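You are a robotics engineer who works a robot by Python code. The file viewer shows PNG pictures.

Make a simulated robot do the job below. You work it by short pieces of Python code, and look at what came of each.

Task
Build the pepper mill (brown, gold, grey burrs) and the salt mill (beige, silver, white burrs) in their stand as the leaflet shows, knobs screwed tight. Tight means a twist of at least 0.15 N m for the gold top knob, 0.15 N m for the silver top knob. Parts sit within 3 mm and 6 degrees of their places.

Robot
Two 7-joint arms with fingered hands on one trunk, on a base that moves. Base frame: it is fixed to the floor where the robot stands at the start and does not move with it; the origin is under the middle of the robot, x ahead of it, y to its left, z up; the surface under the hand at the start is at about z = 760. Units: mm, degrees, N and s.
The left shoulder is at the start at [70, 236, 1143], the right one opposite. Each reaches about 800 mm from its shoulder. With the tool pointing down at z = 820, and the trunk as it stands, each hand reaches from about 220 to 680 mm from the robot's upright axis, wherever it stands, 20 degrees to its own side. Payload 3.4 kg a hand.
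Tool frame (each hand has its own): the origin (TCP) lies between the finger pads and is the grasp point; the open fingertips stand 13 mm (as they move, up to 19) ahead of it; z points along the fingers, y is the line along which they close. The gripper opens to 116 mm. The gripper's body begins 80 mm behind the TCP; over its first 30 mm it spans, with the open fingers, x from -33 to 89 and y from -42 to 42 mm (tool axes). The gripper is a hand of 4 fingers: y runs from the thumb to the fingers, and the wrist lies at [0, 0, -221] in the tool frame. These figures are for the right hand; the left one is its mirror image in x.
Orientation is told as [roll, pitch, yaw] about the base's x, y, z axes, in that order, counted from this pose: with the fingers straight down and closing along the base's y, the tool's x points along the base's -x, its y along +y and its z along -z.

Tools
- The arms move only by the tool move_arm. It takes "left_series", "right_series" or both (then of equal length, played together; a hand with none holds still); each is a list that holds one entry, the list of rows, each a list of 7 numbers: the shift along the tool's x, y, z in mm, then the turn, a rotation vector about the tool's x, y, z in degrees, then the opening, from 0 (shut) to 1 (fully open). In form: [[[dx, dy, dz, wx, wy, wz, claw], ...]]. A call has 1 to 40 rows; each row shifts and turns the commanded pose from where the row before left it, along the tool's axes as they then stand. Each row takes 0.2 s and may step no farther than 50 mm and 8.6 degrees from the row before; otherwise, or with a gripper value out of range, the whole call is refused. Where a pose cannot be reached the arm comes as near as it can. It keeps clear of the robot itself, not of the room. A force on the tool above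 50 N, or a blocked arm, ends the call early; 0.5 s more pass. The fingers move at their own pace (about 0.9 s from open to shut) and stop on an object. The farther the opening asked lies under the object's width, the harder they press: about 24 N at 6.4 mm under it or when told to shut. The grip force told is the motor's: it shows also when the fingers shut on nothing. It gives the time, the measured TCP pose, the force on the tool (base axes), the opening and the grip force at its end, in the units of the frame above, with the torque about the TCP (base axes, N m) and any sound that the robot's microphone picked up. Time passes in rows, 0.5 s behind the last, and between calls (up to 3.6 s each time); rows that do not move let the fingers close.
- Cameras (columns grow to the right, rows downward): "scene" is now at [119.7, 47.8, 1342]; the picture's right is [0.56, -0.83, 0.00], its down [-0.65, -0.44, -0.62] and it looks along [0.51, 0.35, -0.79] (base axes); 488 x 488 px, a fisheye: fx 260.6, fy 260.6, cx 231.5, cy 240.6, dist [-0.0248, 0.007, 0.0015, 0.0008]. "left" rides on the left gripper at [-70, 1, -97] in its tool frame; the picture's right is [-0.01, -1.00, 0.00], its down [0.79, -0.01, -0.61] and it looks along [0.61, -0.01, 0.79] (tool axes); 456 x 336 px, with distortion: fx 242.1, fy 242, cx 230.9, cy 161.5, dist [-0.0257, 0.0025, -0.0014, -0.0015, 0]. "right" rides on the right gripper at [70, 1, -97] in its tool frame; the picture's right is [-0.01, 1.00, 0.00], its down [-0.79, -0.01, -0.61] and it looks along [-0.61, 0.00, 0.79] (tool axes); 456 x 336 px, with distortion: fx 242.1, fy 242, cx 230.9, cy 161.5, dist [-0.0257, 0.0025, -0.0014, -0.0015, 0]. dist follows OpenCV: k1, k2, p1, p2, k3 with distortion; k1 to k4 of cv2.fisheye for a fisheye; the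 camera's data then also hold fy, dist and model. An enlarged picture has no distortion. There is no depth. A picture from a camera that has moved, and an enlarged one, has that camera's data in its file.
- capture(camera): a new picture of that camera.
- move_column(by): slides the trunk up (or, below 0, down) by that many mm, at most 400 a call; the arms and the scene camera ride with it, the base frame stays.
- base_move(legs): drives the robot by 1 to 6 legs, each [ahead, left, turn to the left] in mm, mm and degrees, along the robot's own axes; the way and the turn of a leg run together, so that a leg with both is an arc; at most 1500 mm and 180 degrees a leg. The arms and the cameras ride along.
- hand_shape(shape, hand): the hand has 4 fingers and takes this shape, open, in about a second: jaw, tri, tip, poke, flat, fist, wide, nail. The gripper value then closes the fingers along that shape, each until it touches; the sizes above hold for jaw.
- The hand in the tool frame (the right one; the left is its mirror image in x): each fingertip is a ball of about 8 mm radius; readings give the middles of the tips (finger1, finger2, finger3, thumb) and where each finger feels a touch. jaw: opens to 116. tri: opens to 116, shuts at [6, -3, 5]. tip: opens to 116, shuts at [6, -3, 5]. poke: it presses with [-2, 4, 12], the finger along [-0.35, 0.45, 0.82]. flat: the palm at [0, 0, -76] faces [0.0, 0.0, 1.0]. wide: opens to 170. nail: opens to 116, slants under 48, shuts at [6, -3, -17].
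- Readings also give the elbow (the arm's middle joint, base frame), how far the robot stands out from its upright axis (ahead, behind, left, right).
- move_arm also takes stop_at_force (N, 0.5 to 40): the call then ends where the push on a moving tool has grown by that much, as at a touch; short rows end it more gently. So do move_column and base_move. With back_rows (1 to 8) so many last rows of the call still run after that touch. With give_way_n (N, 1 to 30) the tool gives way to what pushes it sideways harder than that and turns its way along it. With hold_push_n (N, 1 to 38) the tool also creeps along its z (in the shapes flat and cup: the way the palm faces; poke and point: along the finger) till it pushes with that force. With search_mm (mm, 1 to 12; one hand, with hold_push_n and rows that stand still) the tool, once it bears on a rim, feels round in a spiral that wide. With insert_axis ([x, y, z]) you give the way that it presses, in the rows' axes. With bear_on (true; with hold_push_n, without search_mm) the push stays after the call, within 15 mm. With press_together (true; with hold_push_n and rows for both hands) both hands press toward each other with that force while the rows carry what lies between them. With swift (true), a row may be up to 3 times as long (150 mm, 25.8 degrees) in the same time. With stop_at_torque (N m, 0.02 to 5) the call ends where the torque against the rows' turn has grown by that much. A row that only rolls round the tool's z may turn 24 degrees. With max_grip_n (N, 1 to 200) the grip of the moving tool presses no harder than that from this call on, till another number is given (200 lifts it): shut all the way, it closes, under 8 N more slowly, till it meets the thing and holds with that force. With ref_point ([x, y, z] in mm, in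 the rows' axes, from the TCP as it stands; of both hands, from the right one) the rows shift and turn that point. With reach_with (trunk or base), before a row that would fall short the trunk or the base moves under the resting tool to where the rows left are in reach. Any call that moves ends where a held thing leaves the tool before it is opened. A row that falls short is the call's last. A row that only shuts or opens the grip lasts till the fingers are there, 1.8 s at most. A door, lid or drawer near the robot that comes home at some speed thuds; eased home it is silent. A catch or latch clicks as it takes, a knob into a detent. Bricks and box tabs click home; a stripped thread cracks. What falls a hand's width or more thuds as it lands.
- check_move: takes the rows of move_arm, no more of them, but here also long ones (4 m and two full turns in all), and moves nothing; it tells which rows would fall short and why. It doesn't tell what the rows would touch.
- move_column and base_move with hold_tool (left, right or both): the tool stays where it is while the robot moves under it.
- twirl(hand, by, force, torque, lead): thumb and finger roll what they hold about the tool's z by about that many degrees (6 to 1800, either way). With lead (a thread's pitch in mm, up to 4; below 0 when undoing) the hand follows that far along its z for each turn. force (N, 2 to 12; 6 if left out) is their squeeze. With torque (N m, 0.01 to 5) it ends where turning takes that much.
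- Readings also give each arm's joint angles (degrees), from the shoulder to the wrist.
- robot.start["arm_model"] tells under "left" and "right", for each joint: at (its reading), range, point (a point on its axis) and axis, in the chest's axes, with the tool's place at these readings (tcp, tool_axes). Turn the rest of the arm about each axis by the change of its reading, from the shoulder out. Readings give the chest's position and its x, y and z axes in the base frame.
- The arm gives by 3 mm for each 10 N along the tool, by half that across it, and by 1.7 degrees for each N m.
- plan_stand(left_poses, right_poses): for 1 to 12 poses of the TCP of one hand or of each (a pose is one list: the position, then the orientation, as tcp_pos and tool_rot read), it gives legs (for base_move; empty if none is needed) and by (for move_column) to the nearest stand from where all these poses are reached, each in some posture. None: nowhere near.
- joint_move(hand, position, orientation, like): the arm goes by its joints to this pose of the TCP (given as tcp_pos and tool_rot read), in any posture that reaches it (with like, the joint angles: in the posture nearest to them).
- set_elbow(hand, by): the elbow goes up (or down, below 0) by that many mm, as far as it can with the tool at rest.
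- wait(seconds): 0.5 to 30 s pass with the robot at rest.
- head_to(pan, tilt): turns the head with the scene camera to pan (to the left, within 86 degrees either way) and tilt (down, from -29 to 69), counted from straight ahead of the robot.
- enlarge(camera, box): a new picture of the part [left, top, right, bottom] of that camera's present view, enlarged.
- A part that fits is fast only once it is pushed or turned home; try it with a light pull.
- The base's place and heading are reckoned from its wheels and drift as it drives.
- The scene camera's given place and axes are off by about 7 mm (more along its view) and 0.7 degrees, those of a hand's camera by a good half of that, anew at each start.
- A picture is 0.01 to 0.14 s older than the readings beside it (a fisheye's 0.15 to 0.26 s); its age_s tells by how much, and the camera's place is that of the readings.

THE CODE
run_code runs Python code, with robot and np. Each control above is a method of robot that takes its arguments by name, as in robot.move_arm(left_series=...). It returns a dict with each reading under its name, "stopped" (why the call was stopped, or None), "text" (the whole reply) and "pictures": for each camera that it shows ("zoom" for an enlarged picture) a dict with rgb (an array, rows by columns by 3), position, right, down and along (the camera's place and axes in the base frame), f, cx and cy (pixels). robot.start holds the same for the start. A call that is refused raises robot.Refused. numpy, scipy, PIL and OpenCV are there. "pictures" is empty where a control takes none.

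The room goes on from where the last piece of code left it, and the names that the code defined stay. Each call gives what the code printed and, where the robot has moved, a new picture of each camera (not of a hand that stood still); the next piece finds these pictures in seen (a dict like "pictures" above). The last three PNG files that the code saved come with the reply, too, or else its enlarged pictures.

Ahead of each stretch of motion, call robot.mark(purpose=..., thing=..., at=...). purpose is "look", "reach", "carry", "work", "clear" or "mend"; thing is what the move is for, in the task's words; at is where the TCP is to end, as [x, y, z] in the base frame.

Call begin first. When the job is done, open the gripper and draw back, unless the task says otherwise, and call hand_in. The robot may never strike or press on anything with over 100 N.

Request:
begin()

```text
The code runs in /workdir/runs/start0.
clock: 0.0
left_tcp_pos: [330.0, 366.5, 1095.0]
left_tool_rot: [-0.1, 0.0, 0.0]
left_wrist_force: [0.4, 0.2, 0.0]
left_wrist_torque: [-0.01, 0.01, 0.0]
left_finger_gap: 116.0
left_grasp_force: 0.1
left_shape: jaw
left_fingertips: [[-19.1, 66.7, 4.7], [19.2, 66.0, 5.0], [19.8, -66.2, 5.4], [-19.4, -66.4, 5.1]]
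left_joint angles: [17.1, 100.7, 12.4, 120.8, -64.9, 109.2, -55.3]
left_elbow: [80.3, 501.7, 1208.0]
right_tcp_pos: [464.4, 96.3, 968.7]
right_tool_rot: [-0.2, 0.1, 0.0]
right_wrist_force: [1.2, 0.0, -0.3]
right_wrist_torque: [0.01, 0.02, 0.02]
right_finger_gap: 115.8
right_grasp_force: 0.1
right_shape: jaw
right_fingertips: [[19.4, 65.9, 5.1], [-19.1, 65.8, 4.9], [-19.1, -66.0, 5.3], [18.2, -65.6, 4.7]]
right_joint angles: [90.2, -5.2, -80.9, 66.5, 86.5, -98.3, -18.5]
right_elbow: [338.8, -183.1, 1148.0]
trunk travel left (down, up): [-650.0, 290.0]
robot x, y, heading: [-6.2, 5.7, 0.0]
stands out: [510.0, 263.0, 576.0, 291.0]
chest position: [2.2, 1.4, 1143.4]
chest axes: [[1.0, 0.0, -0.0023], [0.0, 1.0, -0.0018], [0.0023, 0.0018, 1.0]]
head pan, tilt: [34.3, 51.6]
at 0 s; pictures: scene, right, left
```

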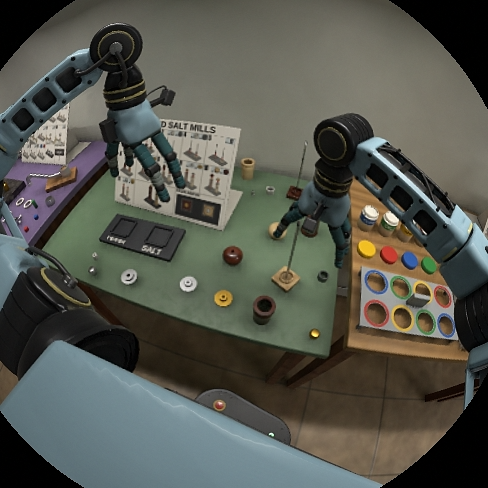

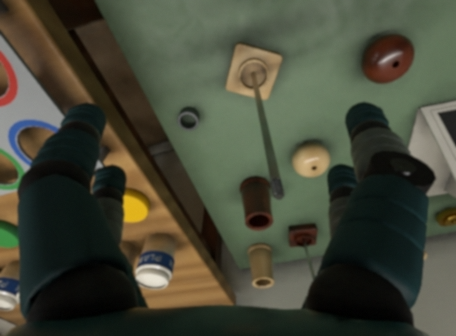

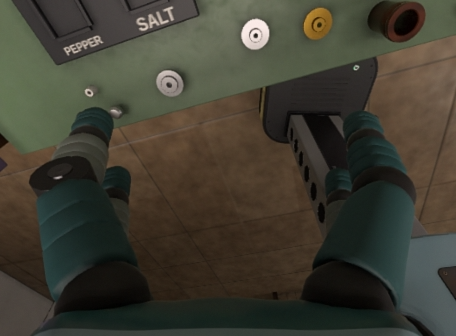

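```python
print(robot.start.keys())
for k,v in robot.start['pictures'].items():
    print(k,{a:(b if a!='rgb' else b.shape) for a,b in v.items()})
print(robot.start['arm_model'])
r=robot.enlarge(camera='scene',box=[105,110,250,235])
print(r['text'])
r=robot.enlarge(camera='scene',box=[210,130,350,270])
r=robot.enlarge(camera='scene',box=[80,200,220,340])
```

```text
dict_keys(['stopped', 'text', 'clock', 'left_tcp_pos', 'left_tool_rot', 'left_wrist_force', 'left_wrist_torque', 'left_finger_gap', 'left_grasp_force', 'left_shape', 'left_fingertips', 'left_joint angles', 'left_elbow', 'right_tcp_pos', 'right_tool_rot', 'right_wrist_force', 'right_wrist_torque', 'right_finger_gap', 'right_grasp_force', 'right_shape', 'right_fingertips', 'right_joint angles', 'right_elbow', 'trunk travel left (down, up)', 'robot x, y, heading', 'stands out', 'chest position', 'chest axes', 'head pan, tilt', 'pictures', 'arm_model'])
scene {'position': array([ 119.7,   47.8, 1342. ]), 'right': array([ 5.630e-01, -8.265e-01,  2.000e-04]), 'down': array([-0.6495, -0.4426, -0.6182]), 'along': array([ 0.511 ,  0.3479, -0.786 ]), 'f': 260.6, 'cx': 231.5, 'cy': 240.6, 'fy': 260.6, 'dist': array([-0.0248,  0.007 ,  0.0015,  0.0008]), 'model': 'fisheye', 'age_s': 0.247, 'rgb': (488, 488, 3)}
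right {'position': array([ 396.7,   96.5, 1065.1]), 'right': array([ 1.05e-02,  1.00e+00, -2.00e-04]), 'down': array([ 0.7956, -0.0083,  0.6058]), 'along': array([ 0.6058, -0.0064, -0.7956]), 'f': 242.1, 'cx': 230.9, 'cy': 161.5, 'fy': 242.0, 'dist': array([-0.0257,  0.0025, -0.0014, -0.0015,  0.    ]), 'model': 'radial', 'age_s': 0.082, 'rgb': (336, 456, 3)}
left {'position': array([ 400.6,  370.2, 1191.5]), 'right': array([ 0.0103, -1.    ,  0.002 ]), 'down': array([-0.7938, -0.0069,  0.6082]), 'along': array([-0.6081, -0.0078, -0.7938]), 'f': 242.1, 'cx': 230.9, 'cy': 161.5, 'fy': 242.0, 'dist': array([-0.0257,  0.0025, -0.0014, -0.0015,  0.    ]), 'model': 'radial', 'age_s': 0.083, 'rgb': (336, 456, 3)}
{'left': {'at': [17.12, 100.66, 12.44, 120.77, -64.86, 109.24, -55.32], 'range': [[-66.0, 170.0], [-23.0, 147.0], [-147.0, 147.0], [2.0, 144.0], [-164.0, 164.0], [-115.0, 115.0], [-172.0, 172.0]], 'point': [[67.4, 167.1, 0.6], [67.4, 234.0, 0.7], [62.8, 314.6, 15.3], [77.3, 501.5, 63.6], [164.0, 472.9, 107.4], [324.0, 362.0, 175.7], [324.3, 362.1, 120.7]], 'axis': [[0.0, -1.0, -0.0018], [0.955, -0.0005, 0.2966], [0.0549, -0.9824, -0.1784], [0.4904, 0.1822, -0.8523], [-0.7754, 0.5376, -0.3313], [0.5684, 0.8227, 0.0044], [-0.004, -0.0026, 1.0]], 'slides': [False, False, False, False, False, False, False], 'tcp': [324.9, 362.6, -45.7], 'tool_axes': [[-1.0, -0.0006, -0.004], [-0.0006, 1.0, 0.0026], [0.004, 0.0026, -1.0]]}, 'right': {'at': [90.16, -5.25, -80.93, 66.51, 86.45, -98.29, -18.53], 'range': [[-66.0, 170.0], [-23.0, 147.0], [-147.0, 147.0], [2.0, 144.0], [-164.0, 164.0], [-115.0, 115.0], [-172.0, 172.0]], 'point': [[67.4, -171.3, -0.1], [67.4, -238.2, -0.2], [149.1, -230.7, 0.2], [337.1, -185.0, 5.8], [394.8, -102.7, 18.5], [459.4, 90.9, 49.0], [459.6, 91.0, -6.0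]], 'axis': [[0.0, -1.0, -0.0018], [0.0051, 0.0018, -1.0], [0.9958, 0.0914, 0.0053], [0.0094, -0.1587, 0.9873], [0.3134, 0.938, 0.1478], [0.9483, -0.3173, 0.0027], [0.0037, 0.0027, -1.0]], 'slides': [False, False, False, False, False, False, False], 'tcp': [460.3, 91.5, -172.4], 'tool_axes': [[-1.0, -0.0006, -0.0037], [-0.0006, 1.0, 0.0027], [0.0037, 0.0027, -1.0]]}}
2.79 times; it has an f, cx and cy of its own
at 0 s; pictures: 002_zoom.png, 003_zoom.png, 004_zoom.png
```

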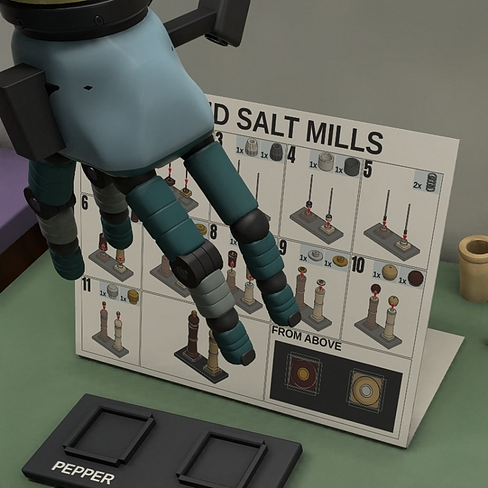

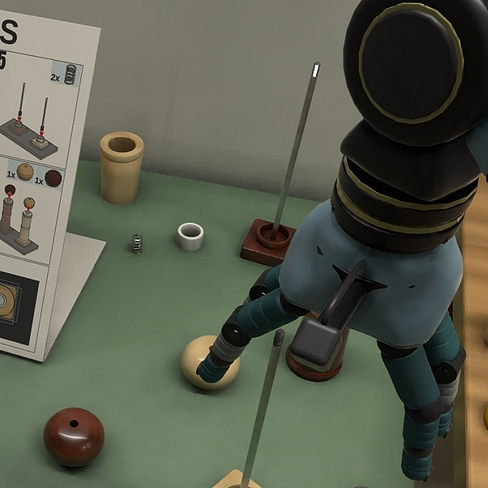

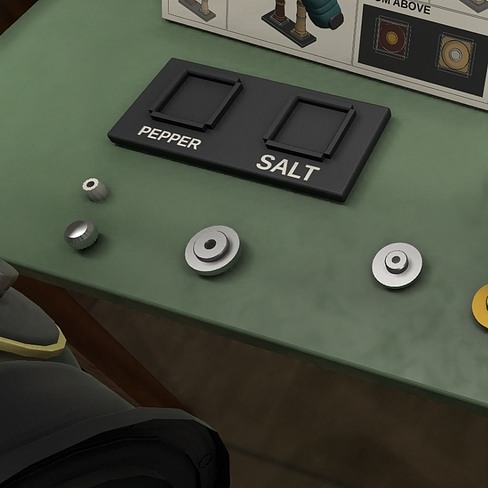

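```python
r=robot.enlarge(camera='scene',box=[175,125,245,195])
print(r['text'], {a:(b if a!='rgb' else b.shape) for a,b in r['pictures']['zoom'].items()})
r=robot.enlarge(camera='scene',box=[170,165,240,235])
r=robot.enlarge(camera='scene',box=[108,150,178,220])
```

```text
6.05 times; it has an f, cx and cy of its own {'position': array([ 119.7,   47.8, 1342. ]), 'right': array([ 5.630e-01, -8.265e-01,  2.000e-04]), 'down': array([-0.6495, -0.4426, -0.6182]), 'along': array([ 0.511 ,  0.3479, -0.786 ]), 'f': 1576.6, 'cx': 387.3, 'cy': 766.9, 'age_s': 0.24, 'rgb': (488, 488, 3)}
at 0 s; pictures: 005_zoom.png, 006_zoom.png, 007_zoom.png
```

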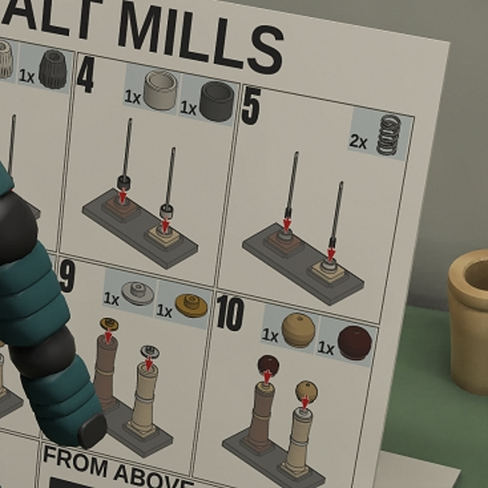

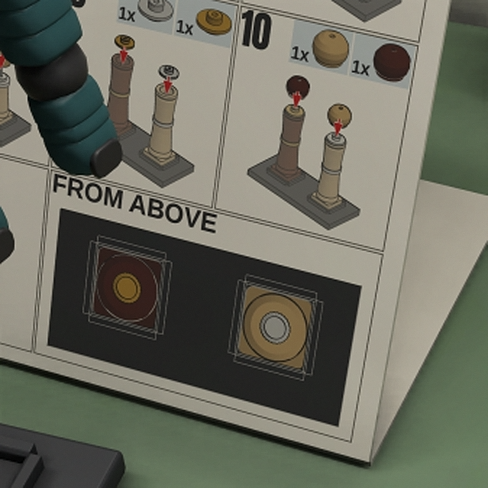

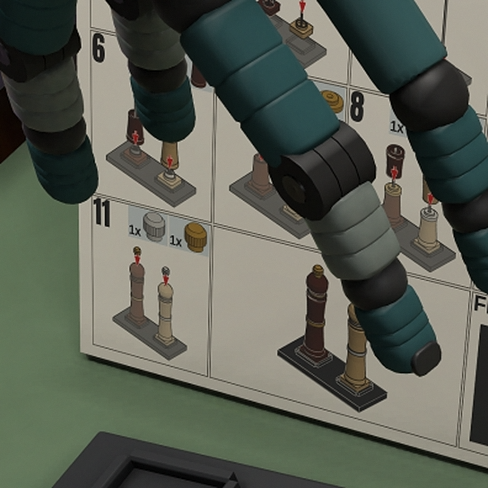

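```python
r=robot.enlarge(camera='scene',box=[205,230,345,360])
r=robot.enlarge(camera='right',box=[160,130,360,300])
r=robot.enlarge(camera='left',box=[40,0,230,140])
```

```text
at 0 s; pictures: 008_zoom.png, 009_zoom.png, 010_zoom.png
```

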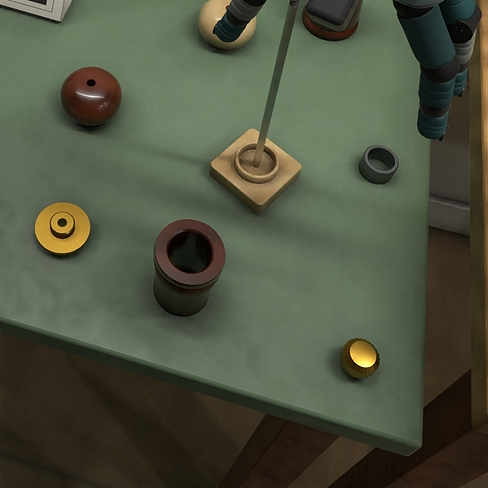

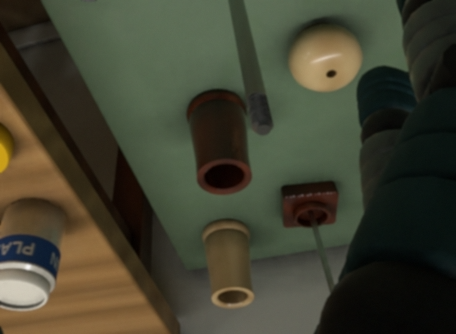

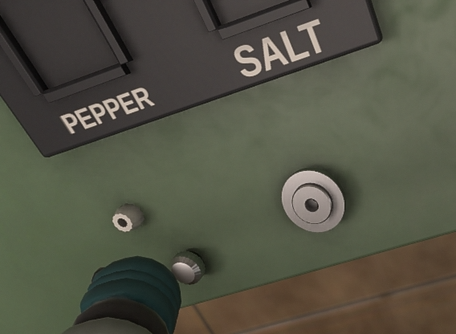

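```python
r=robot.enlarge(camera='right',box=[340,120,456,290])
r=robot.enlarge(camera='scene',box=[20,150,150,280])
r=robot.enlarge(camera='scene',box=[230,140,320,230])
```

```text
at 0 s; pictures: 011_zoom.png, 012_zoom.png, 013_zoom.png
```

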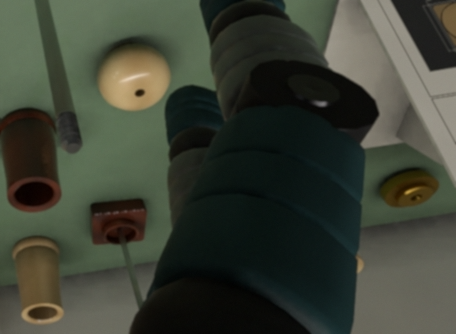

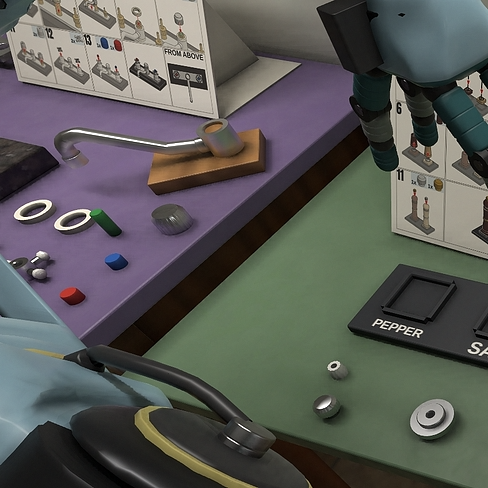

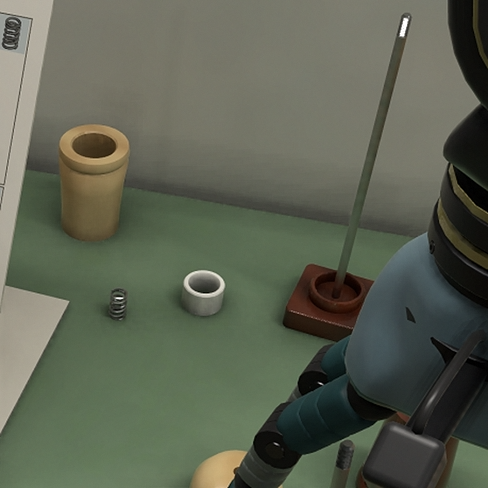

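```python
import cv2, numpy as np
from scipy.spatial.transform import Rotation as Rot
from PIL import Image
np.set_printoptions(precision=2,suppress=True,linewidth=160)
def Kof(p): return np.array([[p['f'],0,p['cx']],[0,p.get('fy',p['f']),p['cy']],[0,0,1.]])
def Rof(p): return np.array([p['right'],p['down'],p['along']],float).T
def ray(p,u,v):
    pt=np.array([[[u,v]]],float)
    m=p.get('model')
    if m=='fisheye': n=cv2.fisheye.undistortPoints(pt,Kof(p),np.array(p['dist'],float))[0,0]
    elif m=='radial': n=cv2.undistortPoints(pt,Kof(p),np.array(p['dist'],float))[0,0]
    else: n=np.array([(u-p['cx'])/p['f'],(v-p['cy'])/p['f']])
    d=Rof(p)@np.array([n[0],n[1],1.]); return d/np.linalg.norm(d)
def onz(p,u,v,z):
    d=ray(p,u,v); o=np.array(p['position'],float); return o+d*(z-o[2])/d[2]
def proj(p,X):
    X=np.atleast_2d(np.array(X,float)); c=(X-p['position'])@Rof(p)
    m=p.get('model')
    if m=='fisheye': o=cv2.fisheye.projectPoints(c[None],np.zeros(3),np.zeros(3),Kof(p),np.array(p['dist'],float))[0][0]
    elif m=='radial': o=cv2.projectPoints(c,np.zeros(3),np.zeros(3),Kof(p),np.array(p['dist'],float))[0][:,0]
    else: o=c[:,:2]/c[:,2:]*p['f']+[p['cx'],p['cy']]
    return o
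def tri(obs):
    A=np.zeros((3,3));b=np.zeros(3)
    for p,u,v in obs:
        d=ray(p,u,v);M=np.eye(3)-np.outer(d,d);A+=M;b+=M@p['position']
    X=np.linalg.solve(A,b)
    res=[np.linalg.norm(np.cross(X-p['position'],ray(p,u,v))) for p,u,v in obs]
    return X,np.array(res)
S0=robot.start['pictures']['scene'];R0=robot.start['pictures']['right'];L0=robot.start['pictures']['left']
print('beige base shaft foot',tri([(S0,286,279),(R0,254,72)]))
print('brown head hole',tri([(S0,232.5,251),(R0,396,65)]))
print('grey ring',tri([(S0,323.5,274),(R0,188,120)]))
print('silver mid',tri([(S0,128.5,276),(L0,170,84)]))
print('white burr',tri([(S0,95,255),(L0,89,92)]))
print('silver top',tri([(S0,188.5,283),(L0,255,35)]))
print('gold top',tri([(S0,223.5,297),(L0,319,22)]))
print('brown body top',tri([(S0,264.5,305),(L0,405,22)]))
for n,(u,v) in dict(knobG=(314.5,333),knobS=(92,270),spring=(253,194),wring=(270,189),beigebody=(248,177),brownbase=(295,193),headB=(276,231),standFL=(99,240),standFR=(169,261),standBR=(186,230),standBL=(116,214),tabFR=(331,357),tabFL=(42,252),leafL=(115,205),leafR=(221,229),leafRB=(242,193),tabBL=(110,170)).items():
    print(n,onz(S0,u,v,760))
for n,(u,v) in dict(gold=(447,217),x=(425,257),beige2=(260,250),brown2=(255,188),bbase=(302,235)).items():
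    print(n,onz(R0,u,v,765))
```

```text
beige base shaft foot (array([507.88, 126.51, 702.07]), array([2.94, 2.94]))
brown head hole (array([475.8 , 289.31, 761.74]), array([8.55, 8.55]))
grey ring (array([566.94,  31.77, 731.93]), array([3.58, 3.58]))
silver mid (array([241.1 , 480.15, 745.31]), array([1.43, 1.43]))
white burr (array([223.25, 639.5 , 738.51]), array([3.32, 3.32]))
silver top (array([325.73, 326.96, 744.88]), array([1.81, 1.81]))
gold top (array([345.61, 225.96, 747.37]), array([0.04, 0.04]))
brown body top (array([356.72, 121.12, 806.02]), array([1.37, 1.37]))
knobG [378.33 -14.73 760.  ]
knobS [180.53 578.74 760.  ]
spring [703.44 357.86 760.  ]
wring [760.46 323.17 760.  ]
beigebody [773.69 420.9  760.  ]
brownbase [794.37 241.92 760.  ]
headB [602.11 216.91 760.  ]
standFL [265.56 650.89 760.  ]
standFR [343.13 406.72 760.  ]
standBR [455.07 439.65 760.  ]
standBL [373.37 690.56 760.  ]
tabFR [344.13 -78.8  760.  ]
tabFL [ 95.51 808.83 760.  ]
leafL [399.64 730.87 760.  ]
leafR [516.6  355.48 760.  ]
leafRB [686.52 390.99 760.  ]
tabBL [522.32 935.47 760.  ]
gold [766.18 514.03 765.  ]
x [907.69 539.64 765.  ]
beige2 [868.08 154.97 765.  ]
brown2 [682.36 134.52 765.  ]
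bbase [815.76 237.56 765.  ]
at 0 s; pictures: none, as the robot has not moved
```

```python
import pickle,os
ZS={}
def zoom(cam,box):
    r=robot.enlarge(camera=cam,box=[float(b) for b in box]); return r['pictures']['zoom']
def zat(cam,pic,X,half=35):
    u,v=proj(pic,X)[0]
    H,W=pic['rgb'].shape[:2]; hv=half*H/W
    u=min(max(u,half),W-half); v=min(max(v,hv),H-hv)
    return zoom(cam,[u-half,v-hv,u+half,v+hv])
ZS['s_base']=zoom('scene',[255,215,335,295])
ZS['r_base']=zoom('right',[170,30,310,133])
ZS['r_tip']=zoom('right',[220,160,340,248])
for k in ZS: print(k,{a:b for a,b in ZS[k].items() if a!='rgb'})
```

```text
s_base {'position': array([ 119.7,   47.8, 1342. ]), 'right': array([ 0.56, -0.83,  0.  ]), 'down': array([-0.65, -0.44, -0.62]), 'along': array([ 0.51,  0.35, -0.79]), 'f': 1444.4, 'cx': -131.0, 'cy': 156.8, 'age_s': 0.24}
r_base {'position': array([ 396.9,   96.5, 1065.2]), 'right': array([0.01, 1.  , 0.  ]), 'down': array([ 0.8 , -0.01,  0.61]), 'along': array([ 0.61, -0.01, -0.8 ]), 'f': 775.8, 'cx': 197.7, 'cy': 425.2, 'age_s': 0.075}
r_tip {'position': array([ 396.9,   96.5, 1065.2]), 'right': array([0.01, 1.  , 0.  ]), 'down': array([ 0.8 , -0.01,  0.61]), 'along': array([ 0.61, -0.01, -0.8 ]), 'f': 907.6, 'cx': 41.3, 'cy': 5.5, 'age_s': 0.075}
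at 0 s; pictures: 014_zoom.png, 015_zoom.png, 016_zoom.png
```

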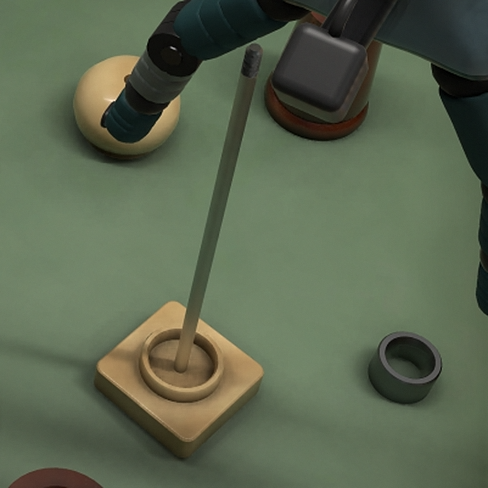

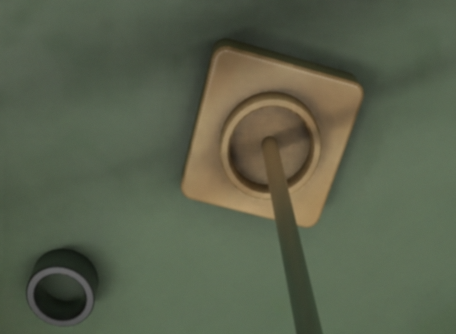

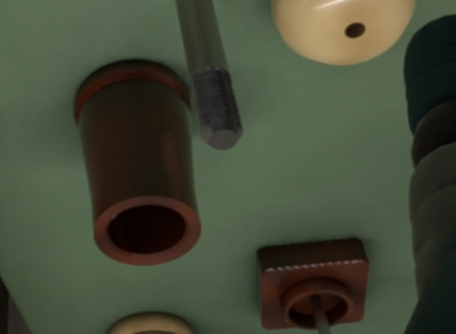

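```python
def vert_h(p,u,v,xy):
    d=ray(p,u,v);o=np.array(p['position']);t=(np.array(xy)-o[:2])@d[:2]/(d[:2]@d[:2]);X=o+t*d
    return X
for zf in (740,750,760):
    F=onz(ZS['r_base'],269.5,143,zf);T=vert_h(ZS['r_tip'],223,138,F[:2]);print('right',F,T)
    F=onz(ZS['s_base'],181,368,zf);T=vert_h(ZS['s_base'],254,48,F[:2]);print('scene',F,T)
print(tri([(ZS['r_tip'],223,138),(ZS['s_base'],254,48)]))
print(tri([(ZS['r_base'],269.5,143),(ZS['s_base'],181,368)]))
c=[onz(ZS['r_base'],u,v,755) for u,v in [(216,40),(366,85),(316,229),(179,193)]]
print(np.array(c),[np.linalg.norm(c[i]-c[i-1]) for i in range(4)])
c=[onz(ZS['s_base'],u,v,755) for u,v in [(175,299),(266,371),(184,445),(92,366)]]
print(np.array(c),[np.linalg.norm(c[i]-c[i-1]) for i in range(4)])
print(robot.start['text'])
```

```text
right [498.66 125.11 740.  ] [499.04 123.68 965.54]
scene [489.03 119.69 740.  ] [486.48 130.94 960.04]
right [495.53 124.23 750.  ] [495.9  122.85 968.61]
scene [482.89 118.5  750.  ] [480.39 129.56 966.38]
right [492.4  123.35 760.  ] [492.76 122.01 971.67]
scene [476.76 117.3  760.  ] [474.29 128.18 972.73]
(array([ 442.63,  114.92, 1013.28]), array([7.36, 7.36]))
(array([509.23, 125.84, 706.82]), array([2.19, 2.19]))
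[[456.76 102.59 755.  ]
 [472.82 159.17 755.  ]
 [529.87 145.02 755.  ]
 [513.74  87.67 755.  ]] [np.float64(58.902241430104525), np.float64(58.814558870814395), np.float64(58.785057073065175), np.float64(59.58286818009421)]
[[512.27 137.38 755.  ]
 [500.56  84.65 755.  ]
 [445.18  99.02 755.  ]
 [457.52 152.52 755.  ]] [np.float64(56.80914330084957), np.float64(54.01310728873318), np.float64(57.217650452869705), np.float64(54.90801735637882)]
clock: 0.0
left_tcp_pos: [330.0, 366.5, 1095.0]
left_tool_rot: [-0.1, 0.0, 0.0]
left_wrist_force: [0.4, 0.2, 0.0]
left_wrist_torque: [-0.01, 0.01, 0.0]
left_finger_gap: 116.0
left_grasp_force: 0.1
left_shape: jaw
left_fingertips: [[-19.1, 66.7, 4.7], [19.2, 66.0, 5.0], [19.8, -66.2, 5.4], [-19.4, -66.4, 5.1]]
left_joint angles: [17.1, 100.7, 12.4, 120.8, -64.9, 109.2, -55.3]
left_elbow: [80.3, 501.7, 1208.0]
right_tcp_pos: [464.4, 96.3, 968.7]
right_tool_rot: [-0.2, 0.1, 0.0]
right_wrist_force: [1.2, 0.0, -0.3]
right_wrist_torque: [0.01, 0.02, 0.02]
right_finger_gap: 115.8
right_grasp_force: 0.1
right_shape: jaw
right_fingertips: [[19.4, 65.9, 5.1], [-19.1, 65.8, 4.9], [-19.1, -66.0, 5.3], [18.2, -65.6, 4.7]]
right_joint angles: [90.2, -5.2, -80.9, 66.5, 86.5, -98.3, -18.5]
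right_elbow: [338.8, -183.1, 1148.0]
trunk travel left (down, up): [-650.0, 290.0]
robot x, y, heading: [-6.2, 5.7, 0.0]
stands out: [510.0, 263.0, 576.0, 291.0]
chest position: [2.2, 1.4, 1143.4]
chest axes: [[1.0, 0.0, -0.0023], [0.0, 1.0, -0.0018], [0.0023, 0.0018, 1.0]]
head pan, tilt: [34.3, 51.6]
at 0 s; pictures: none, as the robot has not moved
```

```python
R_DOWN=np.array([[-1,0,0],[0,1,0],[0,0,-1.]])
def Rtool(rpy): return Rot.from_euler('xyz',rpy,degrees=True).as_matrix()@R_DOWN
def rpy_of(R): return Rot.from_matrix(R@R_DOWN.T).as_euler('xyz',degrees=True)
def pose(st,h): return np.array(st[h+'_tcp_pos'],float),Rtool(st[h+'_tool_rot'])
def tips(st,h):
    p,R=pose(st,h); return p+np.array(st[h+'_fingertips'])@R.T
def draw(pic,pts=(),rad=None,scale=2,lines=(),col=(255,0,0)):
    im=cv2.resize(np.ascontiguousarray(pic['rgb']).astype(np.uint8),None,fx=scale,fy=scale,interpolation=cv2.INTER_CUBIC)
    for X in pts:
        u,v=(proj(pic,X)[0]+0.5)*scale-0.5
        if not np.isfinite(u) or abs(u)>1e4 or abs(v)>1e4: continue
        if rad:
            d=np.linalg.norm(X-pic['position']); z=(X-pic['position'])@pic['along']
            cv2.circle(im,(int(u*16),int(v*16)),int(16*scale*pic['f']*rad/z),col,1,cv2.LINE_AA,4)
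        cv2.circle(im,(int(u*16),int(v*16)),24,col,-1,cv2.LINE_AA,4)
    for L in lines:
        q=((proj(pic,L)+0.5)*scale-0.5)*16
        cv2.polylines(im,[q.astype(np.int32)],False,col,1,cv2.LINE_AA,4)
    return im
def save(im,name): Image.fromarray(im).save(name)
st=robot.start
z1=zoom('scene',[262,175,362,275]); z2=zoom('scene',[100,120,200,220])
ZS['s_rh']=z1;ZS['s_lh']=z2
save(draw(z1,tips(st,'right'),8),'a.png');save(draw(z2,tips(st,'left'),8),'b.png')
save(np.vstack([draw(R0,tips(st,'right'),8),draw(L0,tips(st,'left'),8)]),'c.png')
```

```text
at 0 s; pictures: a.png, b.png, c.png
```

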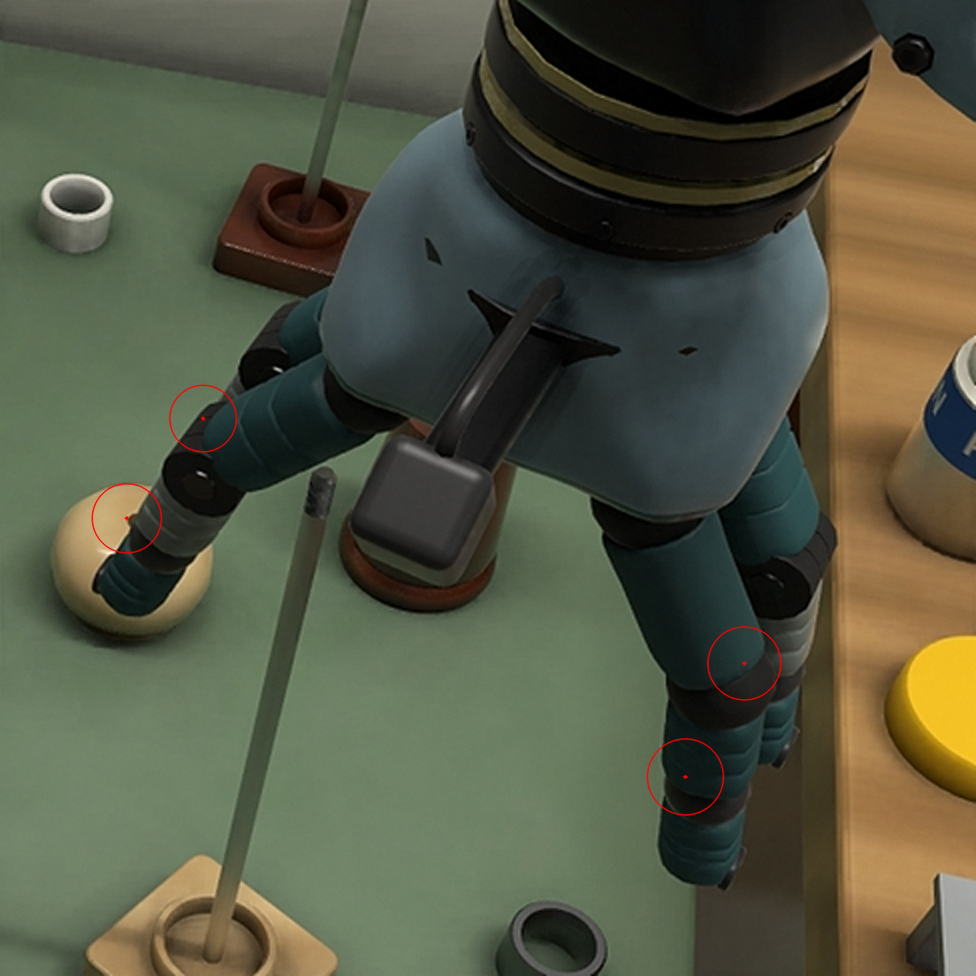

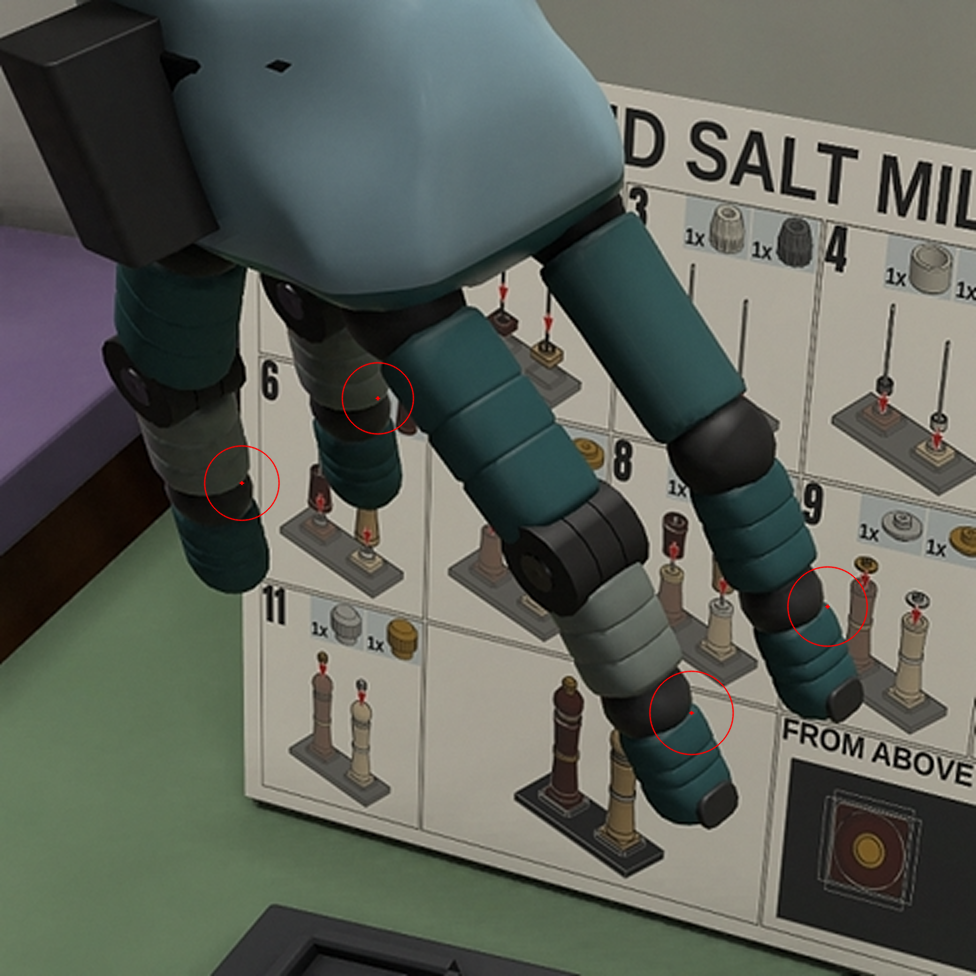

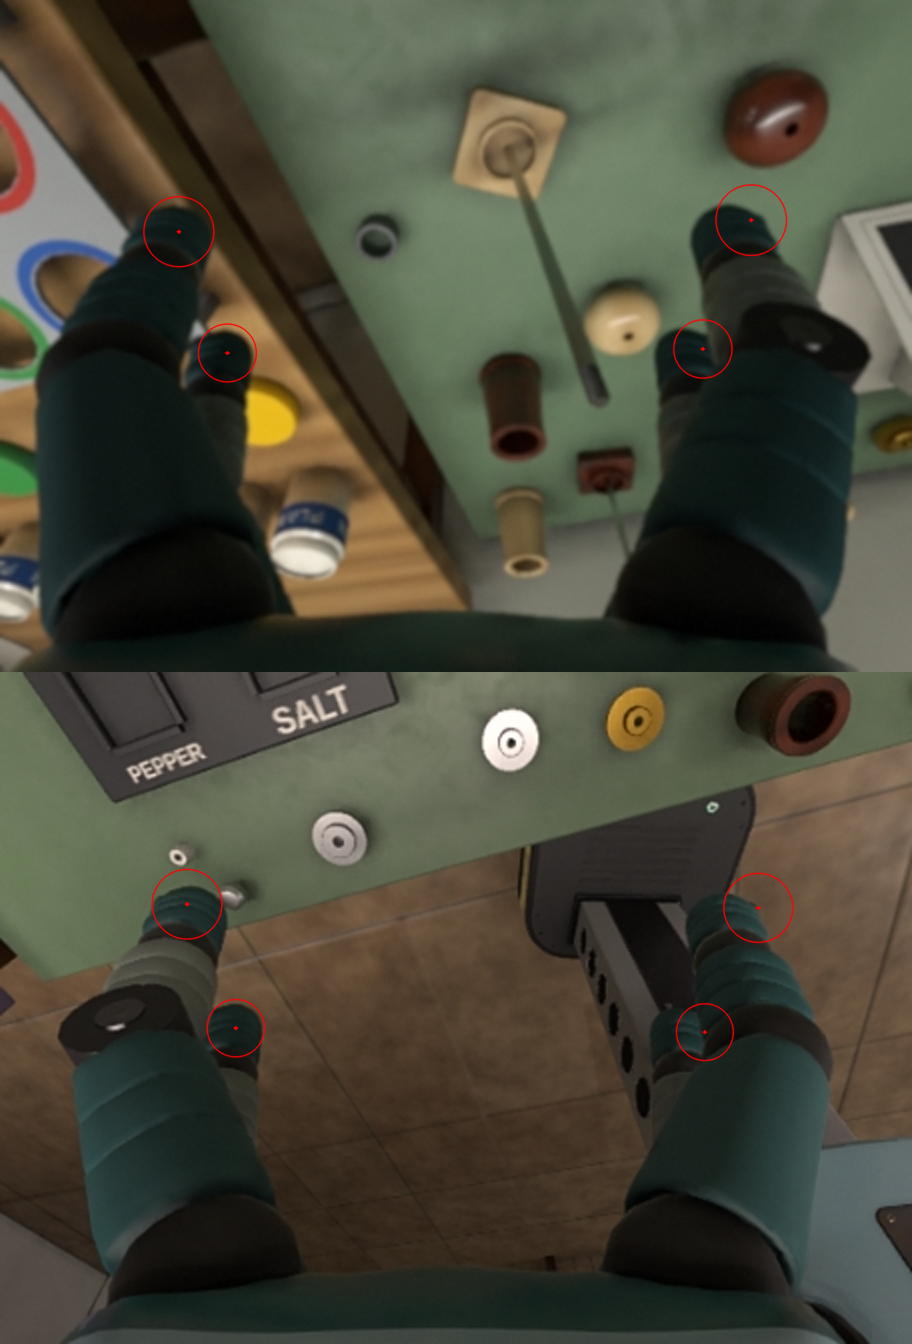

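```python
import time
z3=zoom('scene',[80,60,200,180]);ZS['s_lh2']=z3
p,R=pose(st,'left')
def boxlines(p,R,lo,hi):
    c=np.array([[x,y,z] for x in (lo[0],hi[0]) for y in (lo[1],hi[1]) for z in (lo[2],hi[2])],float)@R.T+p
    return [c[[i,j]] for i in range(8) for j in range(i+1,8) if bin(i^j).count('1')==1]
q=dict(z3); q['position']=z3['position']+15*(-z3['down'])
save(draw(q,tips(st,'left'),8,lines=boxlines(p,R,[-33,-42,-123],[33,42,-80])),'a.png')
z4=zoom('scene',[280,100,400,220])
save(draw(z4),'b.png')
```

```text
at 0 s; pictures: a.png, b.png
```

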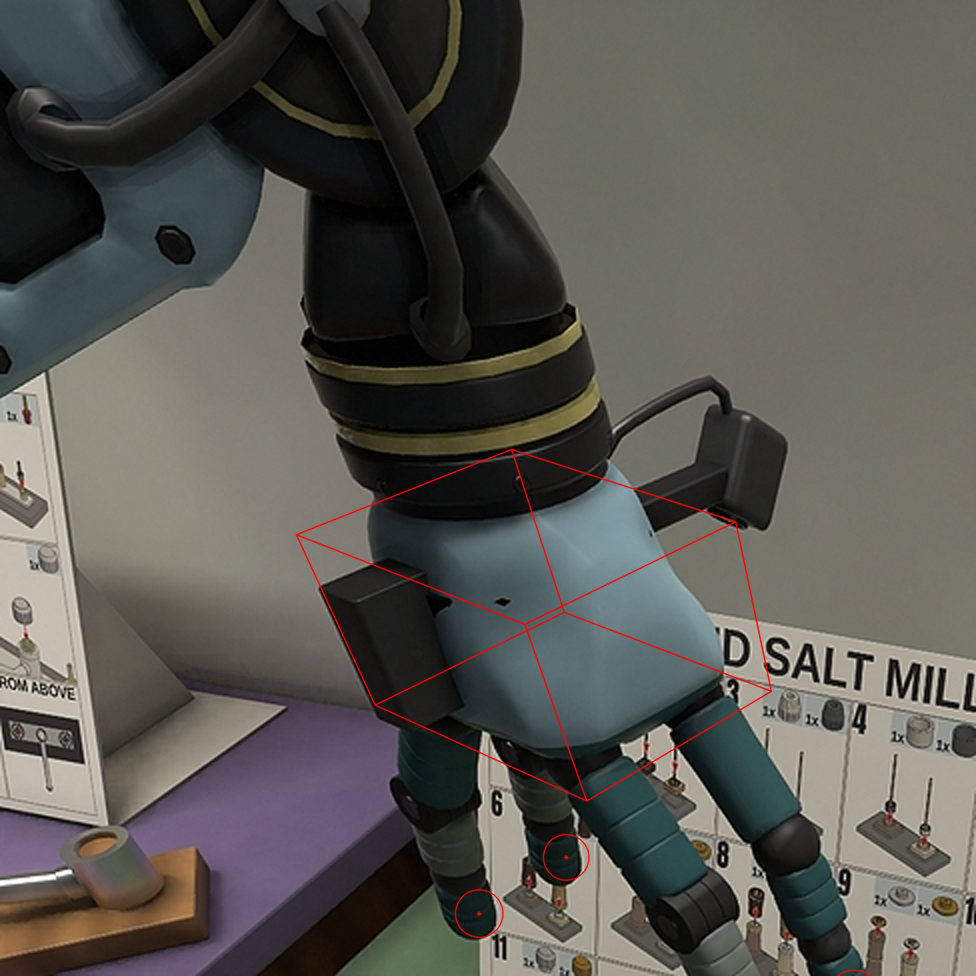

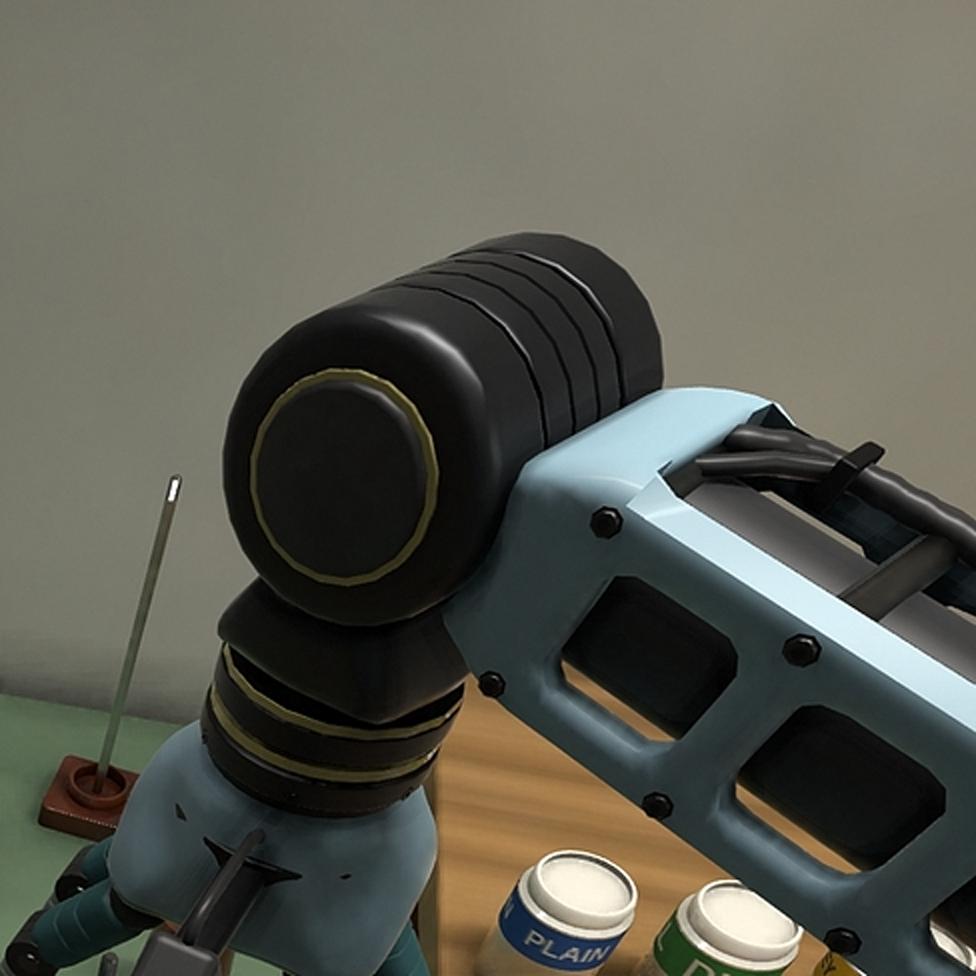

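```python
lib='''
import cv2, numpy as np, time
def blank(): Image.fromarray(np.zeros((8,8,3),np.uint8)).save('z.png')
def stitch(cam,box,mag=4.0,base=None):
    """pinhole picture of the box of the camera's present view, made of enlarged tiles"""
    base=base or robot.capture(camera=cam)['pictures'][cam]
    H,W=base['rgb'].shape[:2]
    l,t,r,b=box;l=max(l,0);t=max(t,0);r=min(r,W);b=min(b,H)
    tw=W/mag*(0.85 if cam=='scene' else 1);th=tw*H/W
    nx=max(1,int(np.ceil((r-l-tw)/(tw*0.8)))+1);ny=max(1,int(np.ceil((b-t-th)/(th*0.8)))+1)
    T=[]
    for y in (np.linspace(t,b-th,ny) if ny>1 else [min(max((t+b-th)/2,0),H-th)]):
        for x in (np.linspace(l,r-tw,nx) if nx>1 else [min(max((l+r-tw)/2,0),W-tw)]):
            try: T.append(zoom(cam,[x,y,x+tw,y+th]))
            except robot.Refused as e: print('refused',e)
    f=base['f']*mag
    lo=np.min([[(-z['cx'])/z['f'],(-z['cy'])/z['f']] for z in T],0);hi=np.max([[(W-1-z['cx'])/z['f'],(H-1-z['cy'])/z['f']] for z in T],0)
    lo=np.maximum(lo,-1.7);hi=np.minimum(hi,1.7)
    cx,cy=-lo*f;w,h=((hi-lo)*f).astype(int)+1
    acc=np.zeros((h,w,3),np.float32);ws=np.zeros((h,w),np.float32)
    yy,xx=np.mgrid[:H,:W];wt=(np.minimum(np.minimum(xx,W-1-xx),np.minimum(yy,H-1-yy))+0.01).astype(np.float32)**2
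    for z in T:
        s=f/z['f'];M=np.array([[s,0,cx-s*z['cx']],[0,s,cy-s*z['cy']]])
        a=cv2.warpAffine(z['rgb'].astype(np.float32),M,(w,h),flags=cv2.INTER_CUBIC,borderMode=cv2.BORDER_REPLICATE);k=cv2.warpAffine(wt,M,(w,h))
        acc+=a*k[...,None];ws+=k
    out={k:np.mean([z[k] for z in T],0) for k in ('position','right','down','along')}
    out.update(f=f,cx=cx,cy=cy,rgb=np.clip(acc/np.maximum(ws,1e-6)[...,None],0,255).astype(np.uint8),cam=cam,ep=EP[0])
    return out
def crop(p,l,t,r,b):
    H,W=p['rgb'].shape[:2];l=int(max(l,0));t=int(max(t,0));r=int(min(r,W));b=int(min(b,H))
    q=dict(p);q['rgb']=p['rgb'][t:b,l:r];q['cx']=p['cx']-l;q['cy']=p['cy']-t;return q
EP=[0]
'''
exec(lib)
PIC={}
t0=time.time()
PIC['s0']=stitch('scene',[60,105,360,365],5)
PIC['l0']=stitch('left',[0,0,456,150],4)
PIC['r0']=stitch('right',[150,10,456,310],3)
print(time.time()-t0,[PIC[k]['rgb'].shape for k in PIC])
save(PIC['s0']['rgb'],'a.png');save(PIC['l0']['rgb'],'b.png');save(PIC['r0']['rgb'],'c.png')
```

```text
63.79701280593872 [(1805, 1961, 3), (625, 1879, 3), (933, 950, 3)]
at 0 s; pictures: a.png, b.png, c.png
```

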